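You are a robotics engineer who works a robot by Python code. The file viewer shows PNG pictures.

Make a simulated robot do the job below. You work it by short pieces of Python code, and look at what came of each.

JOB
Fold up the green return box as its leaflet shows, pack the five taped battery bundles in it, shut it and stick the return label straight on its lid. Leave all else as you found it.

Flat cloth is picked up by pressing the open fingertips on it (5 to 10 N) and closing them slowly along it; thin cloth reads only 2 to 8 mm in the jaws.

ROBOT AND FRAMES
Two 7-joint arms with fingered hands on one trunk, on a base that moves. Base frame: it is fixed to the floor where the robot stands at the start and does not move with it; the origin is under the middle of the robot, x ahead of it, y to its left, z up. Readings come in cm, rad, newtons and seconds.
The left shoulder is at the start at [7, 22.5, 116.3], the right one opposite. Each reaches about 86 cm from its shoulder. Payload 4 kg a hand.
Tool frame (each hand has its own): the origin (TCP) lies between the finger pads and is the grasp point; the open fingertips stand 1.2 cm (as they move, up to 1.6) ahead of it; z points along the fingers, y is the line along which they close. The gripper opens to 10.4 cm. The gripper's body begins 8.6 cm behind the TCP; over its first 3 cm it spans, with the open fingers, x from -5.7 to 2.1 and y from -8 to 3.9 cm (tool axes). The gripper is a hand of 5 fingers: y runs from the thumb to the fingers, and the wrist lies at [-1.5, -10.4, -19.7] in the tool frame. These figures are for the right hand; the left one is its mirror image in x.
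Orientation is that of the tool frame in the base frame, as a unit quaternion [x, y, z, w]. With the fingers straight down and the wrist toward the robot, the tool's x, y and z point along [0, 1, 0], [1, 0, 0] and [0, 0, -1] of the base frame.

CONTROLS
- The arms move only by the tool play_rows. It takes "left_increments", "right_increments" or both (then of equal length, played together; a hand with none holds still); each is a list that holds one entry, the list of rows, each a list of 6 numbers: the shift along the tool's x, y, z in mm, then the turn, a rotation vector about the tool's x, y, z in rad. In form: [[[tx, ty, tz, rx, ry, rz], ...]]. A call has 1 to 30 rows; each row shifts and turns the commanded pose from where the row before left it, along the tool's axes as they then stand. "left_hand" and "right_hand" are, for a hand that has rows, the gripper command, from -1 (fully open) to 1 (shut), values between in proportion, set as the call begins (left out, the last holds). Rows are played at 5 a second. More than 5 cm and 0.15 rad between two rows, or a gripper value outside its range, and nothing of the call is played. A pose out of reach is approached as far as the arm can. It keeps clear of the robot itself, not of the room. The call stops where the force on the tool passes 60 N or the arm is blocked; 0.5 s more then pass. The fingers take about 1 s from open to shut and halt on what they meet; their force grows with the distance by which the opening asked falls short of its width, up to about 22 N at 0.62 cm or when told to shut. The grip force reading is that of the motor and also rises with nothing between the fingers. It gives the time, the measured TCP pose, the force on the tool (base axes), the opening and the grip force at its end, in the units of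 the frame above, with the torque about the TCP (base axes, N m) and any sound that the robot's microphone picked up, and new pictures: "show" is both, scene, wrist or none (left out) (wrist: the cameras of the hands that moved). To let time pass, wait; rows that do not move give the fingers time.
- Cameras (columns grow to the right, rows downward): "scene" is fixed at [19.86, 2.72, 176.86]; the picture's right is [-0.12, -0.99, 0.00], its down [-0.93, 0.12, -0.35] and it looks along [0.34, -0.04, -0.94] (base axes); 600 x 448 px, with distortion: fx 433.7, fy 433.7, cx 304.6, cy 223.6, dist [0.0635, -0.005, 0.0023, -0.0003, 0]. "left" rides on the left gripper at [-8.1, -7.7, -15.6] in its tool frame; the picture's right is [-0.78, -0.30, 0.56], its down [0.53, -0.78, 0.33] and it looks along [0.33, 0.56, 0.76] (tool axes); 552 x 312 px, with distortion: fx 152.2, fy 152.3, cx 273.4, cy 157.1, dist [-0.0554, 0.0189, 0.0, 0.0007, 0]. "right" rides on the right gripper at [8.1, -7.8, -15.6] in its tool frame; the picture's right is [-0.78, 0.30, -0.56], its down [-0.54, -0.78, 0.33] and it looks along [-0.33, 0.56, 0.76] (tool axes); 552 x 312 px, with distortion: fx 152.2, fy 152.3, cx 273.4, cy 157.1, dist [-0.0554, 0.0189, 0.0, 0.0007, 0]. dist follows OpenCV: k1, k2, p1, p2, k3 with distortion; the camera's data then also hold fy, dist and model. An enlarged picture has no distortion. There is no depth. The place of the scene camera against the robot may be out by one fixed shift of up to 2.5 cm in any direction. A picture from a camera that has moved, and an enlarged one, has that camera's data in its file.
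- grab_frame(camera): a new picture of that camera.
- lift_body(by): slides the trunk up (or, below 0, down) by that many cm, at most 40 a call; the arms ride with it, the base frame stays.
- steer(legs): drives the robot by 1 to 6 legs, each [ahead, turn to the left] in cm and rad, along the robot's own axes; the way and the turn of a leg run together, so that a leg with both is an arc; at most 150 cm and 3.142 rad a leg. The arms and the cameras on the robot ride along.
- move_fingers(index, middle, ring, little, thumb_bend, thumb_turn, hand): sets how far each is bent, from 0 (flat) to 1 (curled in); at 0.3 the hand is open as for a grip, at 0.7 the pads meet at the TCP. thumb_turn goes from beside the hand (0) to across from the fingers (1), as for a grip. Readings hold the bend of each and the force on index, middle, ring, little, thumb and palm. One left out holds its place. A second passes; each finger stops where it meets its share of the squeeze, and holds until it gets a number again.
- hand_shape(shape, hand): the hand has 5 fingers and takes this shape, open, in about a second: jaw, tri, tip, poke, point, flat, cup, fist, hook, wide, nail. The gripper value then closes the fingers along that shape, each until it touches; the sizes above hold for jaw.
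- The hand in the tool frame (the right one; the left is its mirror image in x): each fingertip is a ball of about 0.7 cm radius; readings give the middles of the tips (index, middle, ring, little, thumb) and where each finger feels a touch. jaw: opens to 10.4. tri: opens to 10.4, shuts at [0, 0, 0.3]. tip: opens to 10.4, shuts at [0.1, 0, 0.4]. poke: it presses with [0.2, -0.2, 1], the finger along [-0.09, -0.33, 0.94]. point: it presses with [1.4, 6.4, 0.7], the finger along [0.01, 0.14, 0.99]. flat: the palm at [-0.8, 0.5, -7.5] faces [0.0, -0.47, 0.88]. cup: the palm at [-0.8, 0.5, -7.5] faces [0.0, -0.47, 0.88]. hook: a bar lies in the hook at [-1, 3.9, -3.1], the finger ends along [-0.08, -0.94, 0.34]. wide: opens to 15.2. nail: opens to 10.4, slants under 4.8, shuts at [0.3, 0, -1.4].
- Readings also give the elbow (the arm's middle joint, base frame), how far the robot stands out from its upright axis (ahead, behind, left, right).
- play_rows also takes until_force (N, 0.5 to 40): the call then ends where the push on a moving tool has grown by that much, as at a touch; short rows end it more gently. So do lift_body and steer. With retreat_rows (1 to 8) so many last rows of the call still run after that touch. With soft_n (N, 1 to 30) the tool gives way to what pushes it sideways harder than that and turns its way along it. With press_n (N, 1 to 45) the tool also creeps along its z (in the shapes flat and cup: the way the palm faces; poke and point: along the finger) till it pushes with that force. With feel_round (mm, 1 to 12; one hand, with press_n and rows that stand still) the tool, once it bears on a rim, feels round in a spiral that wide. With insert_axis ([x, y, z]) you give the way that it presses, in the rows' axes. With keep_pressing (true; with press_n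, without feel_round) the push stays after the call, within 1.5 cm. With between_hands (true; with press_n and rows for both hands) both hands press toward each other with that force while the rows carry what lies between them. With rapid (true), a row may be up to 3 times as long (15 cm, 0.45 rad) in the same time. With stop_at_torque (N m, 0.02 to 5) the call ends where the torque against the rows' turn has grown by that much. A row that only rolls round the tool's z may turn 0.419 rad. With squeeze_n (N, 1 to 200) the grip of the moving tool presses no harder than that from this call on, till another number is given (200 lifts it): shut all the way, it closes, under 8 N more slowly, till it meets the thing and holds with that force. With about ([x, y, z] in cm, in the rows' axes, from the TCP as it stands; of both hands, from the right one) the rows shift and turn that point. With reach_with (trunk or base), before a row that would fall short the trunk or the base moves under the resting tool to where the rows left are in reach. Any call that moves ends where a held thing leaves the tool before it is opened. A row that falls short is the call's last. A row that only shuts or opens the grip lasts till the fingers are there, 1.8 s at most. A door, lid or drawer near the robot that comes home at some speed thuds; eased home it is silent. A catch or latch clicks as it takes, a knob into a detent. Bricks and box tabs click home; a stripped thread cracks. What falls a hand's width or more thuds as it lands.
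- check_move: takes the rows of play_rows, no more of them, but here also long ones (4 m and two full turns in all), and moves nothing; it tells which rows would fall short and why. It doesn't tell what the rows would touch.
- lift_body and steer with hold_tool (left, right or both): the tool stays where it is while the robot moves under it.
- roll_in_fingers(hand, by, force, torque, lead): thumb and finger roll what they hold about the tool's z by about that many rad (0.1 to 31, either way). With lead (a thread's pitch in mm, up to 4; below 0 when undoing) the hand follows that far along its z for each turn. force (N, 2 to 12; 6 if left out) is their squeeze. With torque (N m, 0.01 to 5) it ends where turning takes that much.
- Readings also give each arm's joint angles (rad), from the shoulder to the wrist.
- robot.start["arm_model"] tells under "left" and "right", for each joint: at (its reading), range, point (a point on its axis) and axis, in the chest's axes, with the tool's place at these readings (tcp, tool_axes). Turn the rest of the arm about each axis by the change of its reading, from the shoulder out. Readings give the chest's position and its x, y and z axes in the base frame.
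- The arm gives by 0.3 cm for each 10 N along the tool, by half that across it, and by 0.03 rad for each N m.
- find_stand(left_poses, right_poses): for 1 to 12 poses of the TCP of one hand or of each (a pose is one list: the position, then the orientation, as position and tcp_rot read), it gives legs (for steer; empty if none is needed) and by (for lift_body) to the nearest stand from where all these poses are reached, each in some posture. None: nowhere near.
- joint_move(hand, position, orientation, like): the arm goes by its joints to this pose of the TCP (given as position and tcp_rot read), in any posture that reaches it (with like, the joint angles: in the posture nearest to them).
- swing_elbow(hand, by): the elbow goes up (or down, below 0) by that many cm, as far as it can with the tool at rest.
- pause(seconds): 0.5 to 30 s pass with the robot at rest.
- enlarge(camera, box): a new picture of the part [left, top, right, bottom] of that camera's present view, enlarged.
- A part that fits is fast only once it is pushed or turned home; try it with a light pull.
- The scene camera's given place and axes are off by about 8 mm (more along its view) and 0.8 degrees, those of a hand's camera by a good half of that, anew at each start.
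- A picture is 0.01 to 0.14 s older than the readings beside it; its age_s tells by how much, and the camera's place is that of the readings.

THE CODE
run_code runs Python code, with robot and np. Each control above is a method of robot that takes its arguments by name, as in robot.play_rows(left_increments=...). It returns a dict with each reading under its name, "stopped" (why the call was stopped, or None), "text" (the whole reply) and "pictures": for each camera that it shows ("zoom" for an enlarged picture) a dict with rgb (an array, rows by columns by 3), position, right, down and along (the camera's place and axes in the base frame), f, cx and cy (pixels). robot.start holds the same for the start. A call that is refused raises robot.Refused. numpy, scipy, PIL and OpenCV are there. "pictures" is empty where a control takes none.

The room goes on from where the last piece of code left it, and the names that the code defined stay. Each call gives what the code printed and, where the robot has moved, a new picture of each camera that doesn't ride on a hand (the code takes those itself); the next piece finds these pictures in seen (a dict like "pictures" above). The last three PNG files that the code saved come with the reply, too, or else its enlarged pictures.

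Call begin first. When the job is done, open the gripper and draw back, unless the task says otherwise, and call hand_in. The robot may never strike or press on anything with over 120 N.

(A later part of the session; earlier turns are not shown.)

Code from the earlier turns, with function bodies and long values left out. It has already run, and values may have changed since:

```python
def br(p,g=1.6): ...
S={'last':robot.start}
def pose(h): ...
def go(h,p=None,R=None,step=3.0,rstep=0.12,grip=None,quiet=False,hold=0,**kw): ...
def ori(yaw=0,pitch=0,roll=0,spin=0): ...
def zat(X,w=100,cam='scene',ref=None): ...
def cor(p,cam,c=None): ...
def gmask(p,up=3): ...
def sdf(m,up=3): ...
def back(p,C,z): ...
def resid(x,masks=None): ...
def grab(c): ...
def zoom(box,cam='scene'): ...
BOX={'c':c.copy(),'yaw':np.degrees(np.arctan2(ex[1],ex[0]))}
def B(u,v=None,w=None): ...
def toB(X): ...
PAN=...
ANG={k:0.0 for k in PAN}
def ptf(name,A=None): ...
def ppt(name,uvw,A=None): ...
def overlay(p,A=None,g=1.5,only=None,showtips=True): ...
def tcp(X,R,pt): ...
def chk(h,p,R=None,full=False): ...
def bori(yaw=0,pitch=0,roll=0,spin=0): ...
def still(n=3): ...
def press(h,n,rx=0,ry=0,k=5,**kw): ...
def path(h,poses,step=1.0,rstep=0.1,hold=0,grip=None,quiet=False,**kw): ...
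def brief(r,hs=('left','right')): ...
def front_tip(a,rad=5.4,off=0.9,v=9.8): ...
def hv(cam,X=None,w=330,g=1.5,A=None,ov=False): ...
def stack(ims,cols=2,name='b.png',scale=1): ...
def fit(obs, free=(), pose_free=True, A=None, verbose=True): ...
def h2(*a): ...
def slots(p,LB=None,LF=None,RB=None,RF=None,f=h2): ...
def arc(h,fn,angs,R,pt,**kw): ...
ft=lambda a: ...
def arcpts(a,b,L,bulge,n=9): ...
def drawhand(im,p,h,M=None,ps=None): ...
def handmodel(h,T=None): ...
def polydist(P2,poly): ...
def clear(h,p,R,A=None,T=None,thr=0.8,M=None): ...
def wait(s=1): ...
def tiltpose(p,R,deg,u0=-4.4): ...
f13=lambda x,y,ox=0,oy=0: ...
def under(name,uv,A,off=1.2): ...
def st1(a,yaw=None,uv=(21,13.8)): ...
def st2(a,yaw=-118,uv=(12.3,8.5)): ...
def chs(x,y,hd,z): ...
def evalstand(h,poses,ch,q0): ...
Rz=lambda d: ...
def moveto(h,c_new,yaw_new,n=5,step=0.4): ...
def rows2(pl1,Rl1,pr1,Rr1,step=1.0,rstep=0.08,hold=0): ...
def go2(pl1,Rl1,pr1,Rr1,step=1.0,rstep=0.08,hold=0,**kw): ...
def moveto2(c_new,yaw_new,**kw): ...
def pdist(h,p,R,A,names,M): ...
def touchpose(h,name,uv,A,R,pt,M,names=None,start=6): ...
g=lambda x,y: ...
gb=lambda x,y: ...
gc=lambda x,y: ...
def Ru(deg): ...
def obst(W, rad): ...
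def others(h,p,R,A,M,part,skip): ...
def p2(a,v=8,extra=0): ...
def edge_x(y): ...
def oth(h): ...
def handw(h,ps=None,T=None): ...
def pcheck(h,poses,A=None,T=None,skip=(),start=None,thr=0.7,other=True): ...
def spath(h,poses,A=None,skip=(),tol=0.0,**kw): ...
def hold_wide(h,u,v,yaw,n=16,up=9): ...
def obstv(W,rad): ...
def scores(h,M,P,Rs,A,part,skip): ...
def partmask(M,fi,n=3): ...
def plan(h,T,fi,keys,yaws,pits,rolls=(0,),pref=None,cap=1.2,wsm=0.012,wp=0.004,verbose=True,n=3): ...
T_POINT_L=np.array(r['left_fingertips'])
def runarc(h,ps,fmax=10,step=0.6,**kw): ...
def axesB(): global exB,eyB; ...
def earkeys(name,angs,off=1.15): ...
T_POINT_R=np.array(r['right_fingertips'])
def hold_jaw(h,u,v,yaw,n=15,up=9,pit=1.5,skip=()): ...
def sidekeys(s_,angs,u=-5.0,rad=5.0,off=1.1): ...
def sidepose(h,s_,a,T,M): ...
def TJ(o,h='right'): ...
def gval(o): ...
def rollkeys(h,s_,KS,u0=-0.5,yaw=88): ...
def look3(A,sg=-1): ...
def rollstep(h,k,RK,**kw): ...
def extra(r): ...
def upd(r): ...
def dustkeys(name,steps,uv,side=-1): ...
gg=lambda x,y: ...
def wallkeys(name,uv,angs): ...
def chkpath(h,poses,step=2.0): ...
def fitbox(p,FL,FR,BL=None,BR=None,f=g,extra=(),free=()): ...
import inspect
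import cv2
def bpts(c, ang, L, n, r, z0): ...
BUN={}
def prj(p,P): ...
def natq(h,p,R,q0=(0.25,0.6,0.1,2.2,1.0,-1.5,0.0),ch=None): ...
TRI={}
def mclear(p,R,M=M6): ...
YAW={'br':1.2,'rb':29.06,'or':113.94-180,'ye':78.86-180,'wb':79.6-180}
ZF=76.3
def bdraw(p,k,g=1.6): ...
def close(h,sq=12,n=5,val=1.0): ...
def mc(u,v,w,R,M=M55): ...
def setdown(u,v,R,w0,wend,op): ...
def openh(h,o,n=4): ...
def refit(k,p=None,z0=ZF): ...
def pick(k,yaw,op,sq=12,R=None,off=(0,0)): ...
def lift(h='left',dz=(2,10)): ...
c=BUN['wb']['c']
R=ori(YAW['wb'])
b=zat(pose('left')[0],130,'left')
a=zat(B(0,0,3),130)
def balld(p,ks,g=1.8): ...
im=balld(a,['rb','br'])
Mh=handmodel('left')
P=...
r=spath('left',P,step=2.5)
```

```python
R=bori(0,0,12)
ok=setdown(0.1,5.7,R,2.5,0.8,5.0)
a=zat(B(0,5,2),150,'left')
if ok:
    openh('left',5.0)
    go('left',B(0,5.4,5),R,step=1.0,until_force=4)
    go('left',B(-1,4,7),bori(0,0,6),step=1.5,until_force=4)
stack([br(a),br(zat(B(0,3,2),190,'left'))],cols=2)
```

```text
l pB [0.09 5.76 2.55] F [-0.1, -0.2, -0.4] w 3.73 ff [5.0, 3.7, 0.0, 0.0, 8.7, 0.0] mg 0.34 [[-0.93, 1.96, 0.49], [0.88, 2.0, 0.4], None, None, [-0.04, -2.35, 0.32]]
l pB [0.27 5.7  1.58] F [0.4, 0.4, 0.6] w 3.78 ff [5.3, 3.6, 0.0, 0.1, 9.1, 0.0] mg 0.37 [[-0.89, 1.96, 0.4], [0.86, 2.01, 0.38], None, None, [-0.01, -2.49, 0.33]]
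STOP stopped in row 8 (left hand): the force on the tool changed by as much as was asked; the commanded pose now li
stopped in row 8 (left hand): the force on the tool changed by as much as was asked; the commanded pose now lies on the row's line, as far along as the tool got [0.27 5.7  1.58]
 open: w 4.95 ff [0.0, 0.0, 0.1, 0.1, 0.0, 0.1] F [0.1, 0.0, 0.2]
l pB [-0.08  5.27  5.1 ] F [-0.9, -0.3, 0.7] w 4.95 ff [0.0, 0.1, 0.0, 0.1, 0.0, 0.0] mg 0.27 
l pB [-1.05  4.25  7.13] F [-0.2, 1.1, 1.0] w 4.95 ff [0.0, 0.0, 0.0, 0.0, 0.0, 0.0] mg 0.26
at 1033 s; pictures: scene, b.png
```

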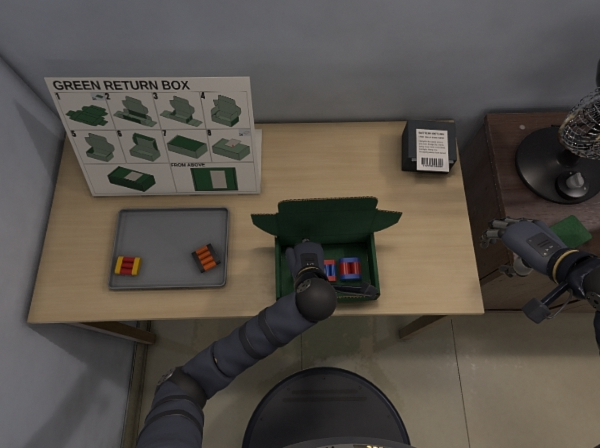

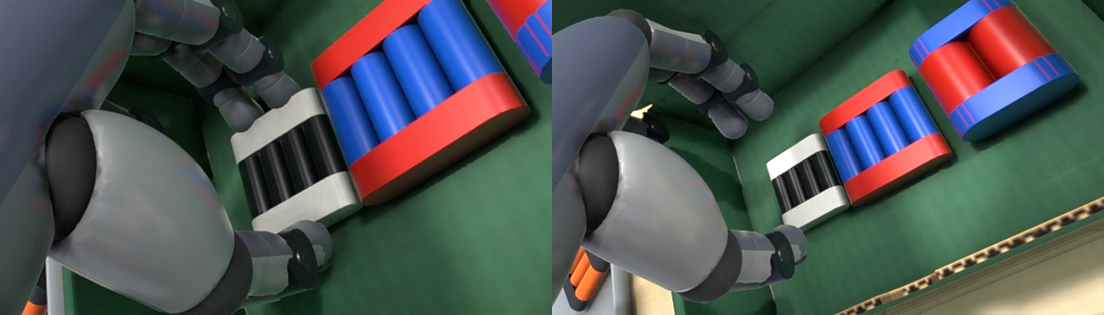

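```python
go('left',B(-2,3,11),bori(-20),step=2)
go('left',B(-3,3,11),bori(-90),step=2,grip=gval(0.3))
openh('left',0.3,3)
print(S['last']['left_fingertips'],S['last']['left_joint angles'])
Mc=handmodel('left')
print(np.round(Mc[9:18],1).tolist()); print(np.round(Mc[36:46],1).tolist())
for v in (-4.7,1.3,6.3):
    for pit in (0,-12,-20):
        print(v,pit,mc(-4.6,v,1.45,bori(-90,pit),Mc),mc(-0.6,v,1.45,bori(-90,pit),Mc))
a=zat(B(0,0,3),130)
BUN['wb'].update(c=B(0.1,5.5,0)[:2],ang=BOX['yaw'],z0=76.2)
stack([balld(a,['rb','br','wb']),balld(zat(B(0,0,2),230,'left'),['rb','br','wb'])],cols=2)
```

```text
l pB [-2.11  2.87 10.74] F [0.8, -0.1, 0.0] w 4.95 ff [0.0, 0.0, 0.0, 0.1, 0.0, 0.1] mg 0.36 
l pB [-2.98  3.01 11.01] F [0.0, -0.3, -0.5] w 0.47 ff [0.0, 0.0, 0.1, 0.0, 0.1, 0.0] mg 0.62 
 open: w 0.47 ff [0.1, 0.0, 0.0, 0.0, 0.1, 0.0] F [0.0, -0.6, 0.1]
[[-0.88, 0.85, 0.37], [0.85, 0.92, 0.4], [2.41, -0.66, -5.54], [3.54, -0.74, -6.18], [0.04, -0.92, 0.32]] [0.674, 0.536, -0.873, 1.897, 1.22, -1.333, -0.557]
[[1.1, 2.6, -6.8, 1.0, 1.0], [1.1, 3.4, -6.0, 1.0, 1.0], [1.0, 3.9, -4.9, 1.0, 1.0], [1.0, 4.2, -3.8, 1.0, 1.0], [1.0, 4.1, -2.7, 1.0, 1.0], [0.9, 3.7, -1.6, 1.0, 1.0], [0.9, 2.9, -0.7, 1.0, 1.0], [0.9, 2.0, 0.0, 0.8, 1.0], [0.8, 0.9, 0.4, 0.8, 1.0]]
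[[-0.6, -2.4, -8.8, 1.9, 4.0], [-0.8, -2.8, -7.8, 1.9, 4.0], [-0.9, -3.1, -6.7, 1.8, 4.0], [-0.9, -3.2, -5.6, 1.6, 4.0], [-0.9, -3.2, -4.5, 1.3, 4.0], [-0.8, -3.0, -3.4, 1.1, 4.0], [-0.7, -2.7, -2.4, 1.1, 4.0], [-0.5, -2.2, -1.4, 1.1, 4.0], [-0.3, -1.6, -0.5, 1.0, 4.0], [0.0, -0.9, 0.3, 0.8, 4.0]]
-4.7 0 {'idx-front': 0.7, 'thumb-front': 0.3, 'mid-efR': 0.9, 'mid-spR': 0.4, 'ring-spR': 1.2, 'idx-siR': 1.0, 'mid-siR': 0.3, 'ring-siR': 1.1, 'idx-spR': 1.2} {'mid-efR': 1.2, 'mid-ebR': 1.0, 'mid-spR': 0.4, 'ring-spR': 1.2, 'idx-siR': 1.0, 'mid-siR': 0.3, 'ring-siR': 1.1, 'idx-spR': 1.2}
-4.7 -12 {'idx-front': 0.7, 'thumb-front': 0.4, 'idx-efR': 0.8, 'mid-efR': 0.2, 'ring-efR': 0.8, 'idx-soR': 1.1, 'mid-soR': 0.5, 'ring-soR': 1.0, 'idx-spR': 0.4, 'mid-spR': -0.3, 'ring-spR': 0.3, 'lit-spR': 0.7, 'idx-siR': 0.2, 'mid-siR': -0.4, 'ring-siR': 0.0, 'lit-siR': 0.6} {'idx-efR': 0.9, 'mid-efR': 0.5, 'mid-ebR': 0.2, 'ring-ebR': 0.7, 'idx-soR': 1.1, 'mid-soR': 0.5, 'ring-soR': 1.0, 'idx-spR': 0.4, 'mid-spR': -0.3, 'ring-spR': 0.3, 'lit-spR': 0.7, 'idx-siR': 0.2, 'mid-siR': -0.4, 'ring-siR': 0.0, 'lit-siR': 0.6}
-4.7 -20 {'idx-front': 0.7, 'thumb-front': 0.5, 'idx-efR': 0.2, 'mid-efR': -0.3, 'ring-efR': 0.1, 'idx-soR': 0.5, 'mid-soR': 0.0, 'ring-soR': 0.3, 'lit-soR': 0.6, 'idx-spR': -0.3, 'mid-spR': -0.6, 'ring-spR': -0.5, 'lit-spR': -0.2, 'palm-spR': 0.5, 'idx-siR': -0.4, 'mid-siR': -0.9, 'ring-siR': -0.6, 'lit-siR': -0.3, 'palm-siR': 0.5} {'idx-efR': 0.2, 'mid-efR': 0.1, 'mid-ebR': -0.3, 'ring-ebR': 0.1, 'lit-ebR': 0.6, 'idx-soR': 0.5, 'mid-soR': 0.0, 'ring-soR': 0.3, 'lit-soR': 0.6, 'idx-spR': -0.3, 'mid-spR': -0.6, 'ring-spR': -0.5, 'lit-spR': -0.2, 'palm-spR': 0.5, 'idx-siR': -0.4, 'mid-siR': -0.9, 'ring-siR': -0.6, 'lit-siR': -0.3, 'palm-siR': 0.5}
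1.3 0 {'idx-front': 0.7, 'thumb-front': 0.3} {}
1.3 -12 {'idx-front': 0.7, 'thumb-front': 0.4} {}
1.3 -20 {'idx-front': 0.7, 'thumb-front': 0.5} {}
6.3 0 {'idx-front': 0.7, 'thumb-front': 0.3, 'thumb-efL': 0.0, 'thumb-soL': 0.0, 'thumb-spL': -0.8, 'thumb-siL': -0.8} {'thumb-efL': 0.2, 'thumb-soL': 0.0, 'thumb-spL': -0.8, 'thumb-siL': -0.8}
6.3 -12 {'idx-front': 0.7, 'thumb-front': 0.4, 'thumb-efL': 1.1, 'thumb-spL': 0.5, 'thumb-siL': 0.4} {'thumb-efL': 1.2, 'thumb-spL': 0.5, 'thumb-siL': 0.4}
6.3 -20 {'idx-front': 0.7, 'thumb-front': 0.5, 'thumb-siL': 1.1} {'thumb-siL': 1.1}
at 1037 s; pictures: scene, b.png
```

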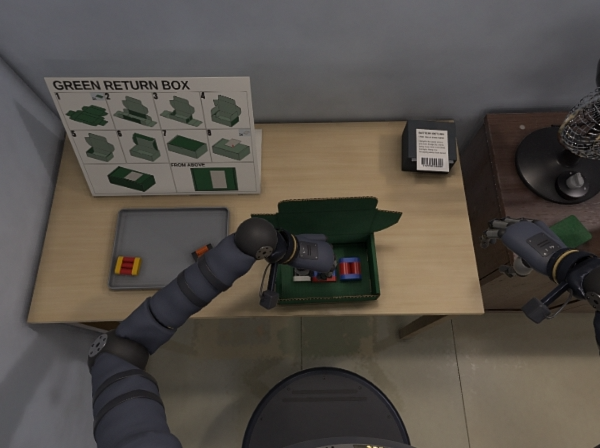

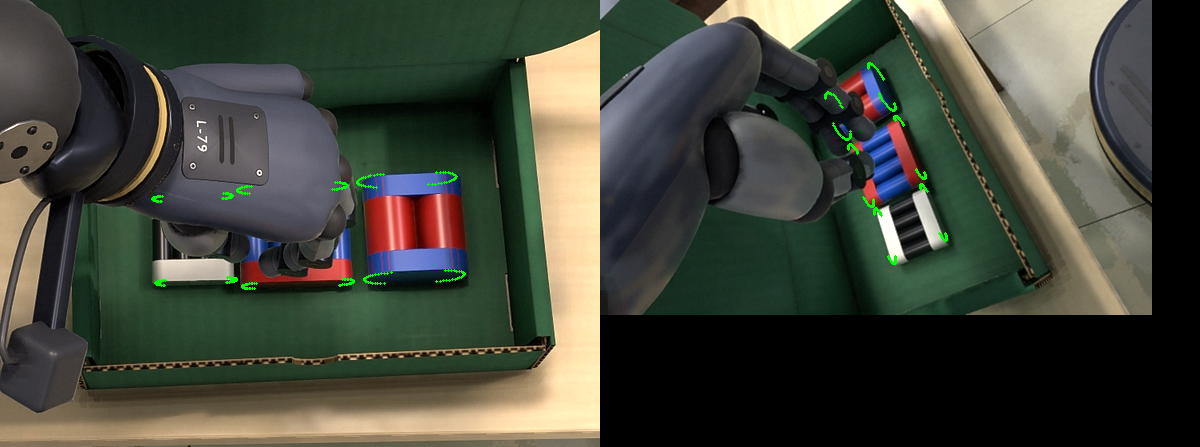

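```python
def shove(v,pit,u1=-0.75,w=1.6):
    R=bori(-90,pit,-4)
    go('left',B(-4.7,v,8.5 if toB(pose('left')[0])[2]>7 else 5),R,step=1.5,quiet=True)
    r=go('left',B(-4.7,v,w),R,step=0.6,until_force=3)
    if r['stopped']: return False
    r=go('left',B(u1,v,w),R,step=0.4,until_force=4)
    go('left',B(-3.5,v,w+0.3),R,step=1.0,quiet=True)
    go('left',B(-4.2,v,5),R,step=1.5,quiet=True)
    return not r['stopped']
ok=shove(-4.0,0)
if ok: ok=shove(1.5,0)
go('left',B(-4,3,8),bori(-90,-5),step=1.5)
stack([br(zat(B(0,0,3),130),1.8),br(zat(B(0,0,2),260,'left'),1.8)],cols=2)
```

```text
l pB [-4.61 -4.02  1.58] F [-0.3, -0.5, 0.6] w 0.47 ff [0.0, 0.0, 0.1, 0.0, 0.1, 0.0] mg 0.75 
l pB [-0.83 -4.09  1.6 ] F [-0.5, -0.4, 0.0] w 0.49 ff [0.0, 0.3, 0.0, 0.1, 0.0, 0.0] mg 0.70 
l pB [-4.73  1.55  1.54] F [0.6, -0.8, -0.2] w 0.49 ff [0.0, 0.0, 0.0, 0.0, 0.0, 0.1] mg 0.79 
l pB [-0.77  1.38  1.66] F [-0.3, -0.3, -0.4] w 0.49 ff [0.0, 0.2, 0.0, 0.1, 0.0, 0.0] mg 0.81 [None, [1.45, 0.95, 0.18], None, None, None]
l pB [-3.94  2.96  8.16] F [-0.3, 0.0, -0.8] w 0.5 ff [0.0, 0.0, 0.1, 0.1, 0.0, 0.0] mg 0.63
at 1055 s; pictures: scene, b.png
```

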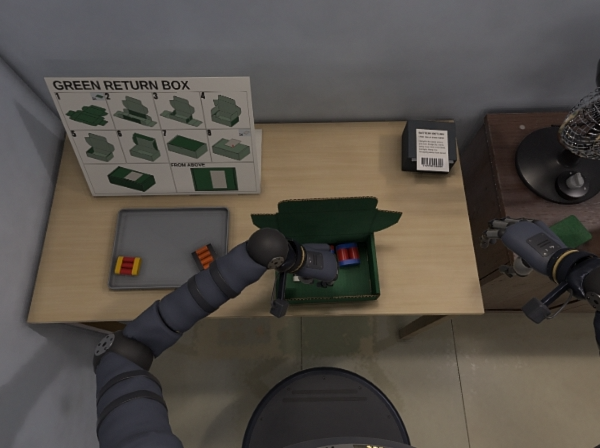

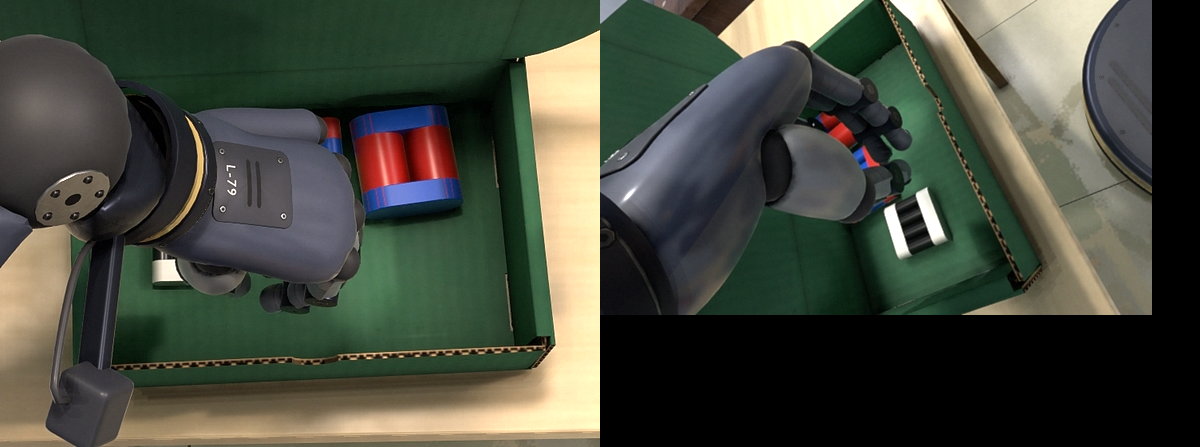

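```python
ok=shove(6.45,-16,w=1.7)
c=BUN['or']['c']
yo=113.94-90
P=[(B(-3,5,11),bori(-80,-8)),(B(-2,16,12),bori(-40)),(np.array([c[0],c[1],87.]),ori(yo))]
r=spath('left',P,step=2.5)
go('left',np.array([c[0],c[1],82.]),ori(yo),step=2,grip=gval(7.0))
stack([br(zat(B(0,0,3),130),1.8),bdraw(zat(np.array([c[0],c[1],78]),140,'left'),'or')],cols=2)
```

```text
l pB [-4.66  6.32  1.64] F [-0.3, 0.0, -0.1] w 0.5 ff [0.0, 0.0, 0.1, 0.0, 0.0, 0.1] mg 0.61 
l pB [-0.81  6.49  1.72] F [-0.8, 0.1, 0.2] w 0.5 ff [0.0, 0.1, 0.0, 0.0, 0.0, 0.0] mg 0.62 
l pB [ 4.37 28.26 10.76] F [-0.5, 1.1, 0.7] w 0.5 ff [0.0, 0.0, 0.1, 0.1, 0.1, 0.1] mg 0.35 
l pB [ 4.5  28.53  5.79] F [0.4, 0.2, -0.3] w 6.85 ff [0.0, 0.1, 0.0, 0.1, 0.1, 0.0] mg 0.49
at 1069 s; pictures: scene, b.png
```

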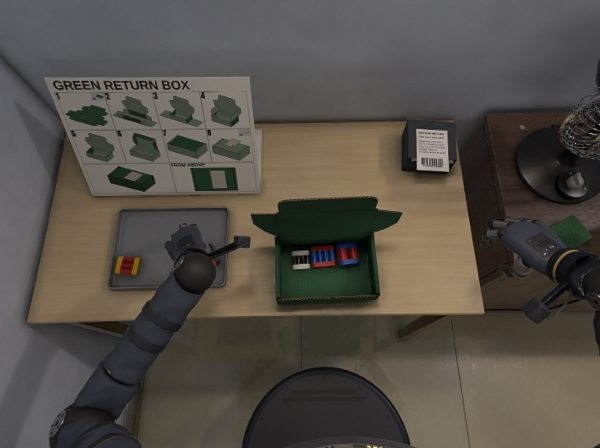

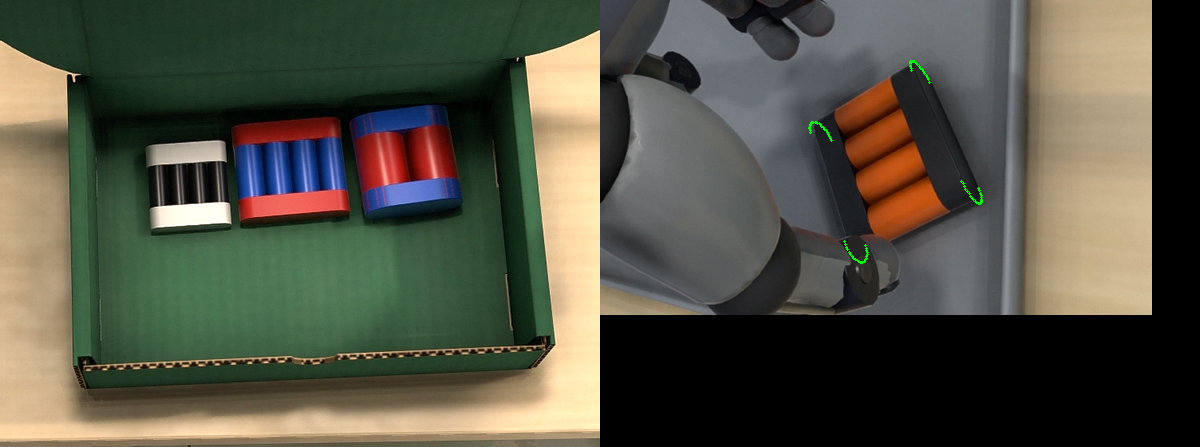

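```python
R=ori(yo)
r=go('left',np.array([c[0],c[1],78.2]),R,step=0.6,until_force=3)
if not r['stopped']:
    r=go('left',np.array([c[0],c[1],76.9]),R,step=0.12,until_force=2.0)
    print(pose('left')[0])
    b0=zat(pose('left')[0],130,'left')
    close('left',8)
    lift(dz=(1.0,1.5))
b=zat(pose('left')[0],130,'left')
stack([br(b0),br(b)],cols=2)
```

```text
l pB [ 4.42 28.28  1.97] F [0.1, 0.4, 0.6] w 6.89 ff [0.1, 0.1, 0.0, 0.0, 0.0, 0.0] mg 0.58 
l pB [ 4.39 28.31  1.48] F [-0.3, 0.4, 1.6] w 6.95 ff [0.0, 0.7, 0.0, 0.0, 0.0, 0.1] mg 0.59 [None, [1.31, 4.28, 1.2], None, None, None]
STOP stopped in row 9 (left hand): the force on the tool changed by as much as was asked; the commanded pose now li
[51.35 23.94 77.65]
 close: w 5.13 ff [3.8, 4.0, 0.1, 0.1, 7.6, 0.0] F [0.1, 0.8, 2.4] tips [[-0.95, 3.31, 0.39], [0.78, 3.38, 0.43], [2.54, -0.64, -6.43], [3.6, -0.67, -6.92], [0.04, -3.37, 0.3]]
l pB [ 4.32 28.32  2.34] F [-0.2, 0.9, -0.9] w 5.12 ff [3.7, 3.4, 0.0, 0.0, 7.2, 0.1] mg 0.56 [[-0.88, 2.8, 0.5], [0.88, 2.85, 0.56], None, None, [-0.1, -2.93, 0.37]]
l pB [ 4.46 28.37  2.95] F [0.7, -0.3, -1.3] w 5.12 ff [3.7, 3.4, 0.0, 0.0, 7.2, 0.0] mg 0.54 [[-0.9, 2.8, 0.43], [0.91, 2.7, 0.53], None, None, [0.01, -2.87, 0.41]]
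at 1077 s; pictures: scene, b.png
```

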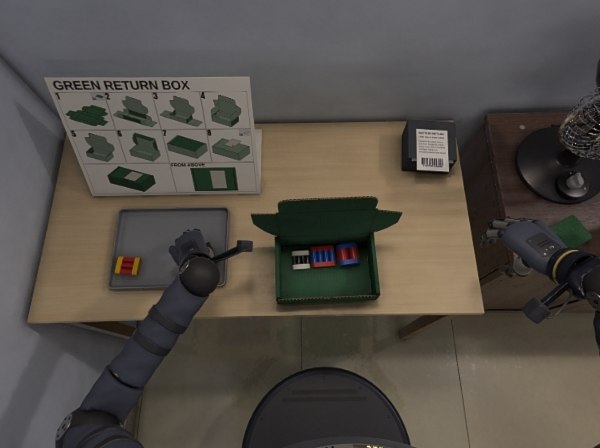

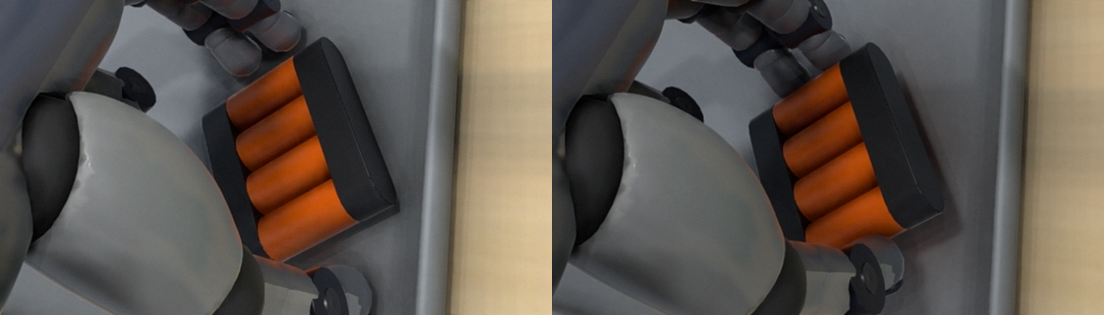

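```python
wait(2); L=S['last']; print(L['left_grip_width'],L['left_finger forces'])
brief(L,('left',))
Mh=handmodel('left',(TRI[7.0]+TRI[6.0])/2)
for v in (-2.6,-3.0): print(v,mc(-2.1,v,1.4,bori(-90),Mh))
if L['left_grip_width']>5.0:
    lift(dz=(2,8))
    P=[(B(-1,19,11),bori(-35)),(B(-2.1,5,10.5),bori(-85)),(B(-2.1,-2.8,9.0),bori(-90))]
    r=spath('left',P,step=2.0,rstep=0.08)
    ok=setdown(-2.1,-2.8,bori(-90),2.2,0.8,5.7)
a=zat(B(-1,-2,2),200,'left')
stack([br(zat(B(0,0,3),130),1.8),br(a)],cols=2)
```

```text
5.12 [3.7, 3.4, 0.0, 0.1, 7.2, 0.0]
l pB [ 4.47 28.38  2.93] F [-0.19, -0.02, -1.07] w 5.12 ff [3.7, 3.4, 0.0, 0.1, 7.2, 0.0] mg 0.54 [[-0.86, 2.72, 0.49], [0.91, 2.79, 0.49], None, None, [-0.06, -2.88, 0.49]]
-2.6 {'mid-siR': 0.9, 'mid-spR': 1.0}
-3.0 {'mid-efR': 1.1, 'mid-spR': 0.6, 'mid-siR': 0.5}
l pB [ 4.29 28.38  5.08] F [-0.1, -0.3, -1.1] w 5.12 ff [3.8, 3.4, 0.0, 0.1, 7.3, 0.1] mg 0.49 [[-0.89, 2.81, 0.43], [0.86, 2.88, 0.47], None, None, [0.0, -2.92, 0.43]]
l pB [ 4.6  28.24 10.98] F [0.7, 0.8, -0.4] w 5.12 ff [3.7, 3.4, 0.1, 0.0, 7.1, 0.1] mg 0.33 [[-0.88, 2.75, 0.48], [0.9, 2.77, 0.45], None, None, [0.03, -2.89, 0.45]]
l pB [-2.2  -2.78  8.81] F [-0.3, -0.1, -0.4] w 5.09 ff [3.6, 3.9, 0.1, 0.1, 7.3, 0.1] mg 0.73 [[-0.94, 2.75, 0.52], [0.91, 2.83, 0.5], None, None, [-0.01, -2.81, 0.39]]
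l pB [-2.05 -2.77  2.17] F [0.2, -0.7, -1.5] w 5.08 ff [3.5, 3.4, 0.0, 0.0, 6.9, 0.0] mg 0.78 [[-0.78, 2.76, 0.55], [0.89, 2.72, 0.49], None, None, [0.05, -2.75, 0.37]]
l pB [-2.19 -2.76  1.34] F [0.1, -0.2, 1.2] w 5.09 ff [3.3, 4.4, 0.0, 0.0, 7.5, 0.0] mg 0.77 [[-0.83, 2.79, 0.5], [0.91, 2.8, 0.43], None, None, [0.01, -2.82, 0.4]]
STOP stopped in row 8 (left hand): the force on the tool changed by as much as was asked; the commanded pose now li
stopped in row 8 (left hand): the force on the tool changed by as much as was asked; the commanded pose now lies on the row's line, as far along as the tool got [-2.19 -2.76  1.34]
at 1093 s; pictures: scene, b.png
```

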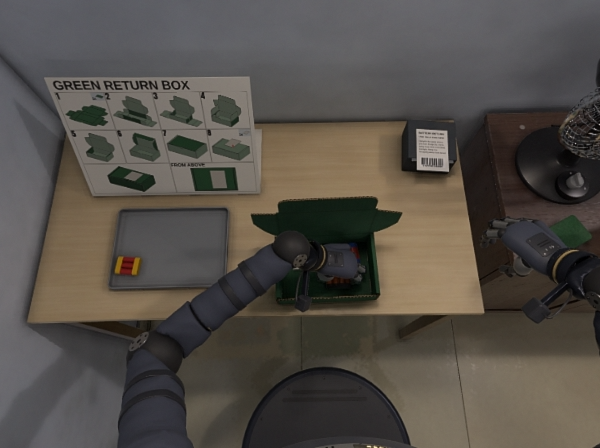

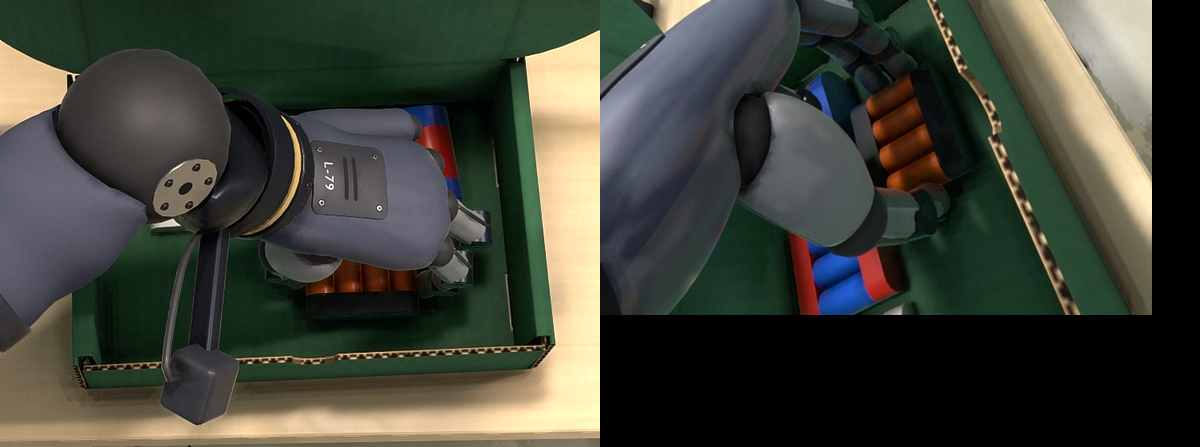

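```python
go('left',B(-2.0,-3.3,1.45),bori(-90),step=0.2,until_force=3)
openh('left',6.2)
go('left',B(-2.1,-3.1,5),bori(-90),step=1.0,until_force=4)
c=BUN['ye']['c']; yo=78.86-90
P=[(B(-2.1,-2,10.5),bori(-90)),(B(-2,16,12),bori(-40)),(np.array([c[0],c[1],87.]),ori(yo))]
r=spath('left',P,step=2.5)
go('left',np.array([c[0],c[1],82.]),ori(yo),step=2,grip=gval(5.6))
stack([br(zat(B(0,0,3),130),1.8),bdraw(zat(np.array([c[0],c[1],78]),140,'left'),'ye')],cols=2)
```

```text
l pB [-1.97 -3.26  1.58] F [-0.1, -0.8, -1.5] w 5.06 ff [3.3, 3.8, 0.0, 0.0, 7.4, 0.1] mg 0.76 [[-0.86, 2.74, 0.47], [0.9, 2.77, 0.55], None, None, [-0.01, -2.76, 0.46]]
 open: w 6.07 ff [0.0, 0.1, 0.1, 0.0, 0.1, 0.0] F [0.1, 0.3, -1.0]
l pB [-2.14 -3.01  4.93] F [-0.2, 0.6, 0.5] w 6.08 ff [0.0, 0.0, 0.0, 0.0, 0.1, 0.0] mg 0.78 
l pB [ 3.66 46.53 11.05] F [0.0, -0.2, 0.5] w 6.08 ff [0.0, 0.0, 0.1, 0.0, 0.0, 0.0] mg 0.75 
l pB [ 3.55 46.6   5.84] F [0.0, -0.1, 0.1] w 5.64 ff [0.1, 0.0, 0.0, 0.0, 0.0, 0.0] mg 0.82
at 1104 s; pictures: scene, b.png
```

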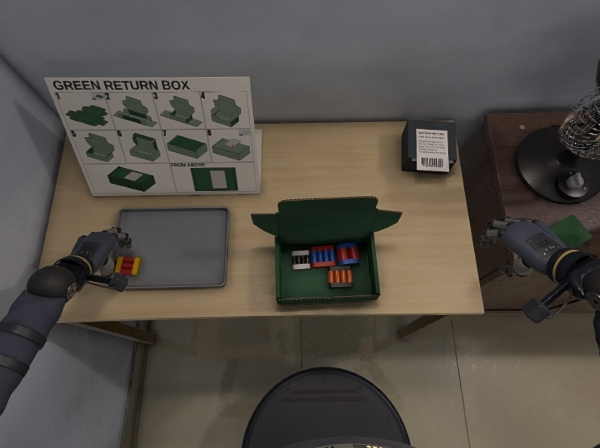

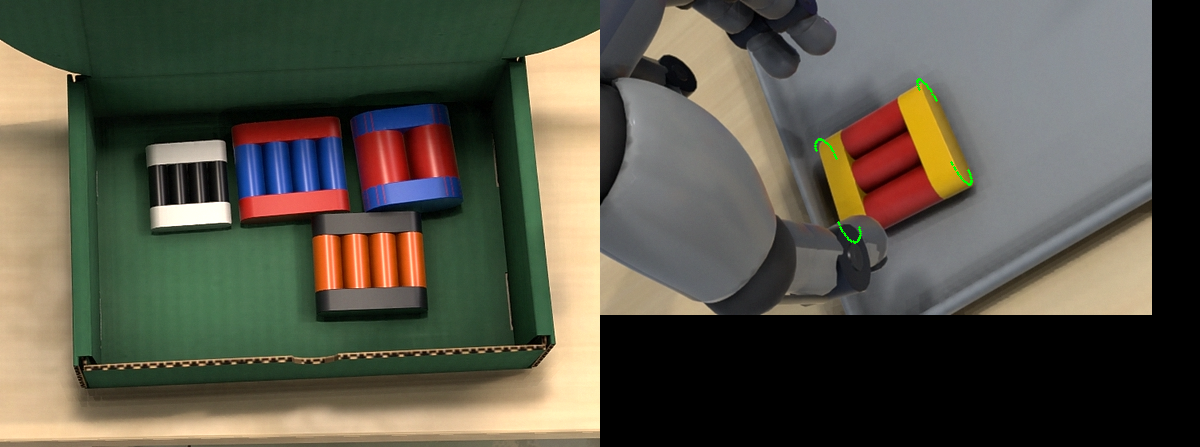

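```python
R=ori(yo)
r=go('left',np.array([c[0],c[1],78.2]),R,step=0.6,until_force=3)
if not r['stopped']:
    r=go('left',np.array([c[0],c[1],76.9]),R,step=0.12,until_force=2.0)
    print(pose('left')[0])
    b0=zat(pose('left')[0],130,'left')
    close('left',8)
    lift(dz=(1.0,1.5))
b=zat(pose('left')[0],130,'left')
stack([br(b0),br(b)],cols=2)
Mh=handmodel('left',TRI[5.0])
for v in (4.3,4.6): print(v,mc(-2.1,v,1.4,bori(-90),Mh),mc(-2.1,v,1.4,bori(-90,-4),Mh))
```

```text
l pB [ 3.43 46.64  1.83] F [-0.3, 0.1, 0.3] w 5.64 ff [0.0, 0.0, 0.0, 0.0, 0.0, 0.0] mg 0.90 
l pB [ 3.51 46.6   1.42] F [0.2, -0.7, 1.5] w 5.63 ff [0.0, 0.7, 0.0, 0.1, 0.0, 0.0] mg 0.91 [None, [1.29, 3.3, 1.15], None, None, None]
STOP stopped in row 8 (left hand): the force on the tool changed by as much as was asked; the commanded pose now li
[51.75 42.24 77.59]
 close: w 3.8 ff [3.5, 3.1, 0.0, 0.1, 7.7, 0.1] F [-0.6, 0.0, 1.2] tips [[-0.74, 2.39, 0.38], [0.86, 2.48, 0.36], [2.52, -0.7, -5.98], [3.6, -0.89, -6.68], [0.05, -2.76, 0.34]]
l pB [ 3.59 46.45  2.28] F [0.3, -1.7, 0.0] w 3.8 ff [3.4, 3.4, 0.0, 0.1, 6.9, 0.1] mg 0.89 [[-0.81, 1.89, 0.42], [0.93, 1.85, 0.52], None, None, [0.05, -2.31, 0.38]]
l pB [ 3.36 46.69  3.03] F [0.6, 0.3, -0.7] w 3.8 ff [3.4, 3.4, 0.0, 0.1, 6.8, 0.0] mg 0.87 [[-0.82, 1.88, 0.49], [0.82, 1.94, 0.53], None, None, [0.05, -2.33, 0.42]]
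4.3 {'thumb-efL': 0.9, 'thumb-soL': 1.2, 'thumb-spL': 0.4, 'thumb-siL': 0.2} {'thumb-spL': 0.7, 'thumb-siL': 0.6}
4.6 {'thumb-efL': 0.6, 'thumb-soL': 0.9, 'thumb-spL': 0.1, 'thumb-siL': -0.1} {'thumb-efL': 0.9, 'thumb-spL': 0.4, 'thumb-siL': 0.3}
at 1111 s; pictures: scene, b.png
```

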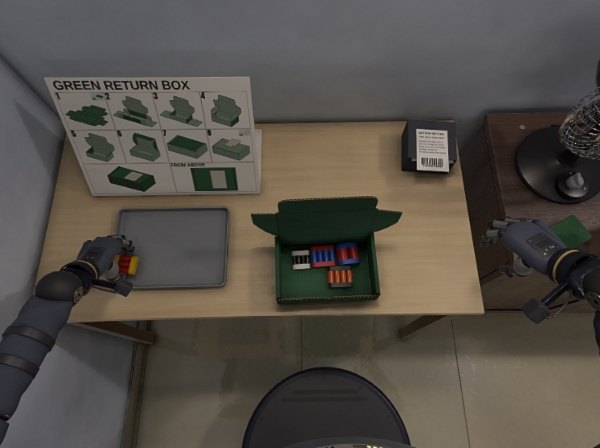

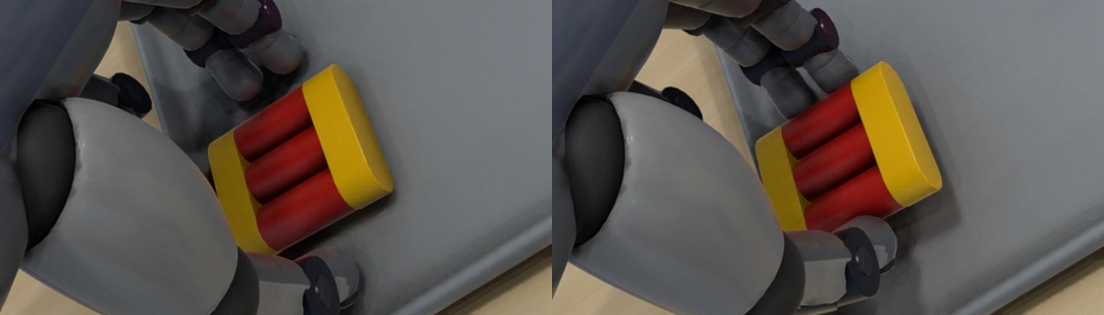

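```python
lift(dz=(2,8))
R=bori(-90,-2)
P=[(B(-1,22,11.5),bori(-45)),(B(-2.2,8,10.5),bori(-85)),(B(-2.2,4.3,9.0),R)]
r=spath('left',P,step=2.0,rstep=0.08)
ok=setdown(-2.2,4.35,R,2.4,0.8,5.7)
a=zat(B(-1,2,2),200,'left')
stack([br(zat(B(0,0,3),130),1.8),br(a)],cols=2)
```

```text
l pB [ 3.22 46.82  5.13] F [0.0, 0.2, -0.5] w 3.8 ff [3.3, 3.2, 0.1, 0.0, 6.8, 0.0] mg 0.83 [[-0.79, 1.94, 0.53], [0.83, 1.89, 0.51], None, None, [-0.04, -2.32, 0.4]]
l pB [ 3.51 46.64 10.95] F [0.1, 0.5, -0.1] w 3.8 ff [3.3, 3.3, 0.1, 0.1, 6.7, 0.0] mg 0.74 [[-0.74, 1.83, 0.45], [0.91, 1.85, 0.47], None, None, [0.03, -2.25, 0.41]]
l pB [-2.18  4.34  9.05] F [-0.3, 0.2, 0.0] w 3.77 ff [3.6, 3.1, 0.1, 0.0, 6.7, 0.0] mg 0.66 [[-0.9, 1.86, 0.52], [0.87, 1.82, 0.53], None, None, [-0.04, -2.3, 0.45]]
l pB [-2.32  4.17  2.45] F [0.3, -0.1, -0.3] w 3.77 ff [3.8, 3.1, 0.1, 0.0, 6.8, 0.0] mg 0.79 [[-0.9, 1.9, 0.42], [0.91, 1.91, 0.49], None, None, [0.03, -2.29, 0.44]]
l pB [-2.16  4.32  1.46] F [-0.1, -0.2, 0.5] w 3.74 ff [4.4, 3.2, 0.0, 0.1, 7.1, 0.0] mg 0.81 [[-0.91, 1.98, 0.67], [0.93, 1.87, 0.49], None, None, [0.01, -2.29, 0.37]]
STOP stopped in row 9 (left hand): the force on the tool changed by as much as was asked; the commanded pose now li
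stopped in row 9 (left hand): the force on the tool changed by as much as was asked; the commanded pose now lies on the row's line, as far along as the tool got [-2.16  4.32  1.46]
at 1124 s; pictures: scene, b.png
```

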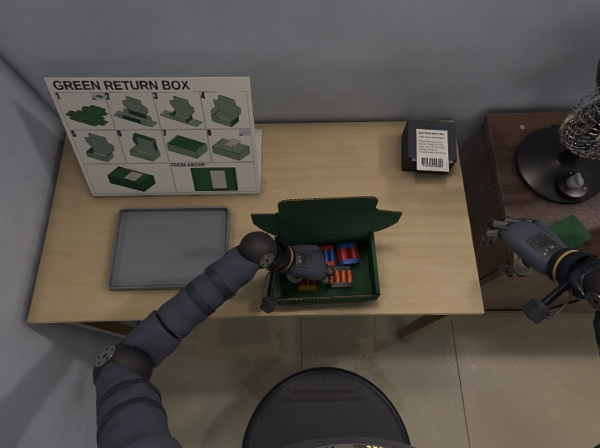

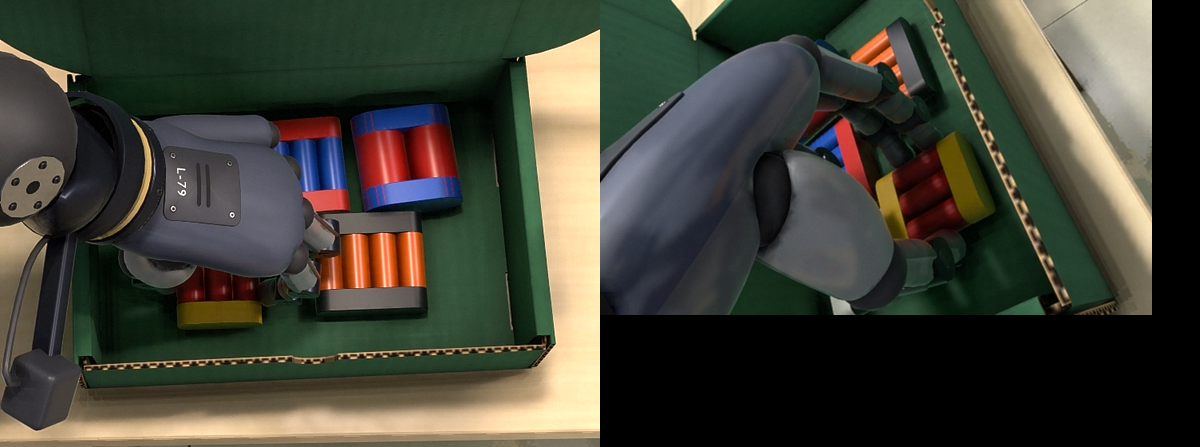

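```python
openh('left',4.7)
go('left',B(-2.2,4.0,5),R,step=1.0,until_force=4)
r=spath('left',[(B(-2.2,4,10.5),bori(-90)),(B(-4,24,14),bori(-40))],step=2.5)
a=zat(B(0,0,3),130)
z1=zoom([120,125,215,172]); z2=zoom([165,125,260,196])
stack([br(a,1.6),br(zoom([125,128,170,164]),1.8),br(zoom([165,128,210,164]),1.8),br(zoom([208,128,255,164]),1.8),br(zoom([168,160,258,197]),1.8),br(zoom([100,160,170,197]),1.8)],cols=3)
```

```text
open: w 4.6 ff [0.4, 0.3, 0.1, 0.0, 0.0, 0.0] F [-0.4, 0.5, 0.8]
l pB [-2.36  4.02  5.  ] F [0.2, 0.9, -0.2] w 4.7 ff [0.0, 0.0, 0.1, 0.0, 0.1, 0.0] mg 0.73 
l pB [-3.88 23.95 13.91] F [1.2, -0.9, 0.0] w 4.7 ff [0.0, 0.0, 0.1, 0.1, 0.0, 0.0] mg 0.25
at 1131 s; pictures: scene, b.png
```

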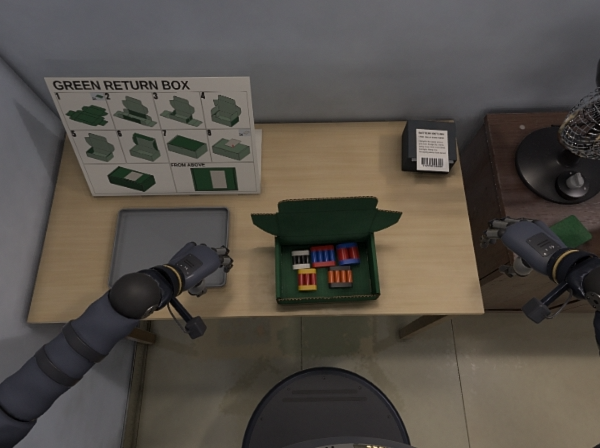

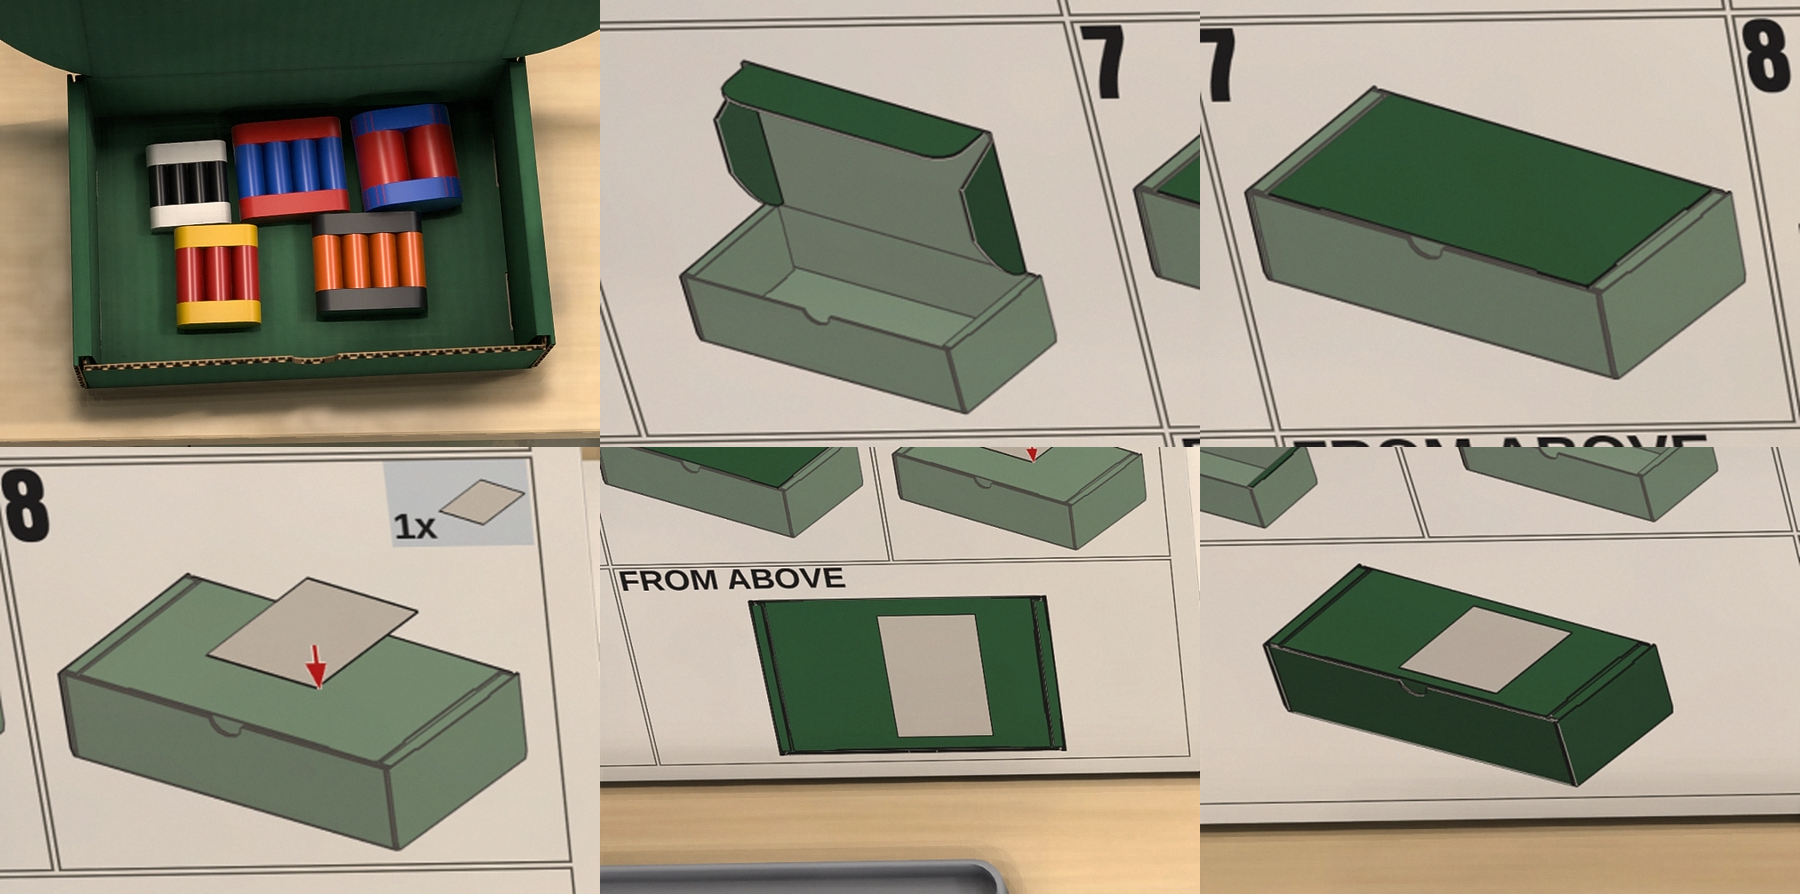

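```python
for n_ in ['dR','tuck','lid','ebR']:
    print(n_,{k:(np.round(v,2).tolist() if hasattr(v,'__len__') and not isinstance(v,str) else v) for k,v in PAN[n_].items()} if isinstance(PAN[n_],dict) else PAN[n_])
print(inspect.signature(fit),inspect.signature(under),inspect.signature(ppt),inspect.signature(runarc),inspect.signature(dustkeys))
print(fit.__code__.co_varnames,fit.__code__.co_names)
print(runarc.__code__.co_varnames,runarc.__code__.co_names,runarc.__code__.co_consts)
print(np.round(T_POINT_R,2).tolist(),np.round(T_POINT_L,2).tolist())
a=zat(B(5,0,14),190); b=zat(B(5,0,14),260,'left'); c_=zat(B(5,0,14),260,'right')
stack([overlay(a,ANG),overlay(b,ANG),overlay(c_,ANG)],cols=3)
```

```text
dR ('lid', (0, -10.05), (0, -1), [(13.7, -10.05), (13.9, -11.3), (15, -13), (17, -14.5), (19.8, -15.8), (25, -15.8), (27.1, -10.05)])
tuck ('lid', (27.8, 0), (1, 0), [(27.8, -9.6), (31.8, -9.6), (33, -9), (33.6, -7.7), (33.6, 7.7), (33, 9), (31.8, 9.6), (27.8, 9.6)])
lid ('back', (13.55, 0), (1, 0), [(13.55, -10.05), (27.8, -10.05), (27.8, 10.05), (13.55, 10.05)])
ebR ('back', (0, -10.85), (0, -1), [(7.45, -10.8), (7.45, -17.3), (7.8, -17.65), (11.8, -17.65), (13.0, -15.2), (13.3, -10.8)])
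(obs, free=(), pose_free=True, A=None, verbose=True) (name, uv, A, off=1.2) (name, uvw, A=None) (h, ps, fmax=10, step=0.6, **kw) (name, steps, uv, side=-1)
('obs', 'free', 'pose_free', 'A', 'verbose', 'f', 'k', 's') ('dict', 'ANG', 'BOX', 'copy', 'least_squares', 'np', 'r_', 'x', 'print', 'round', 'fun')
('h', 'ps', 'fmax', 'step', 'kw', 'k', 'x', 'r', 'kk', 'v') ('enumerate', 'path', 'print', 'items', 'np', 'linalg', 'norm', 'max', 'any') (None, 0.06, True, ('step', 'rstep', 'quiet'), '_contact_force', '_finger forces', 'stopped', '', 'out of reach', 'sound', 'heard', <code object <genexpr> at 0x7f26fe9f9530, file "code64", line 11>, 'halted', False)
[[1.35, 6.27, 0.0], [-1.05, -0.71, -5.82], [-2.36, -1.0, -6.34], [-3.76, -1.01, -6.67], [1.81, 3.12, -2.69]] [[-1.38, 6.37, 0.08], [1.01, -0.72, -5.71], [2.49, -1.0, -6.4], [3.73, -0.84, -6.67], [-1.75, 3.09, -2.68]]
at 1131 s; pictures: b.png
```

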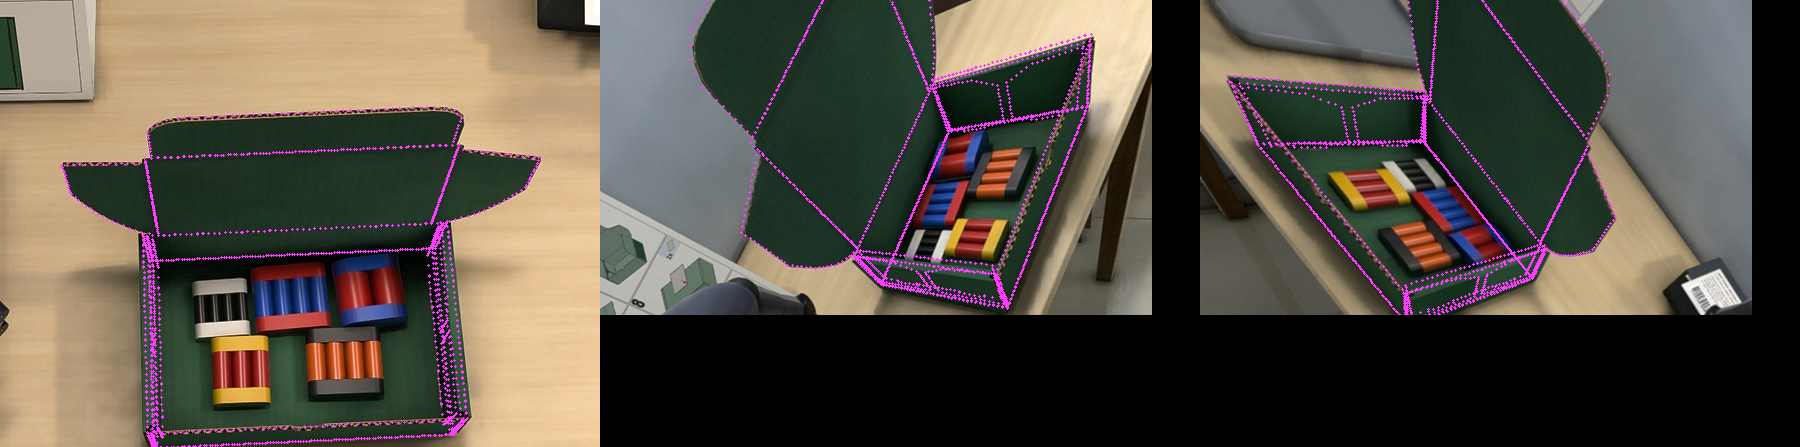

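```python
ims=[br(zat(B(7,-11,7.5),30),2.2),br(zat(B(7,-11,8),60,'right'),2.2),br(zat(B(7,11,7.5),30),2.2),br(zat(B(7,11,8),60,'left'),2.2)]
stack(ims,cols=2)
```

```text
at 1131 s; pictures: b.png
```

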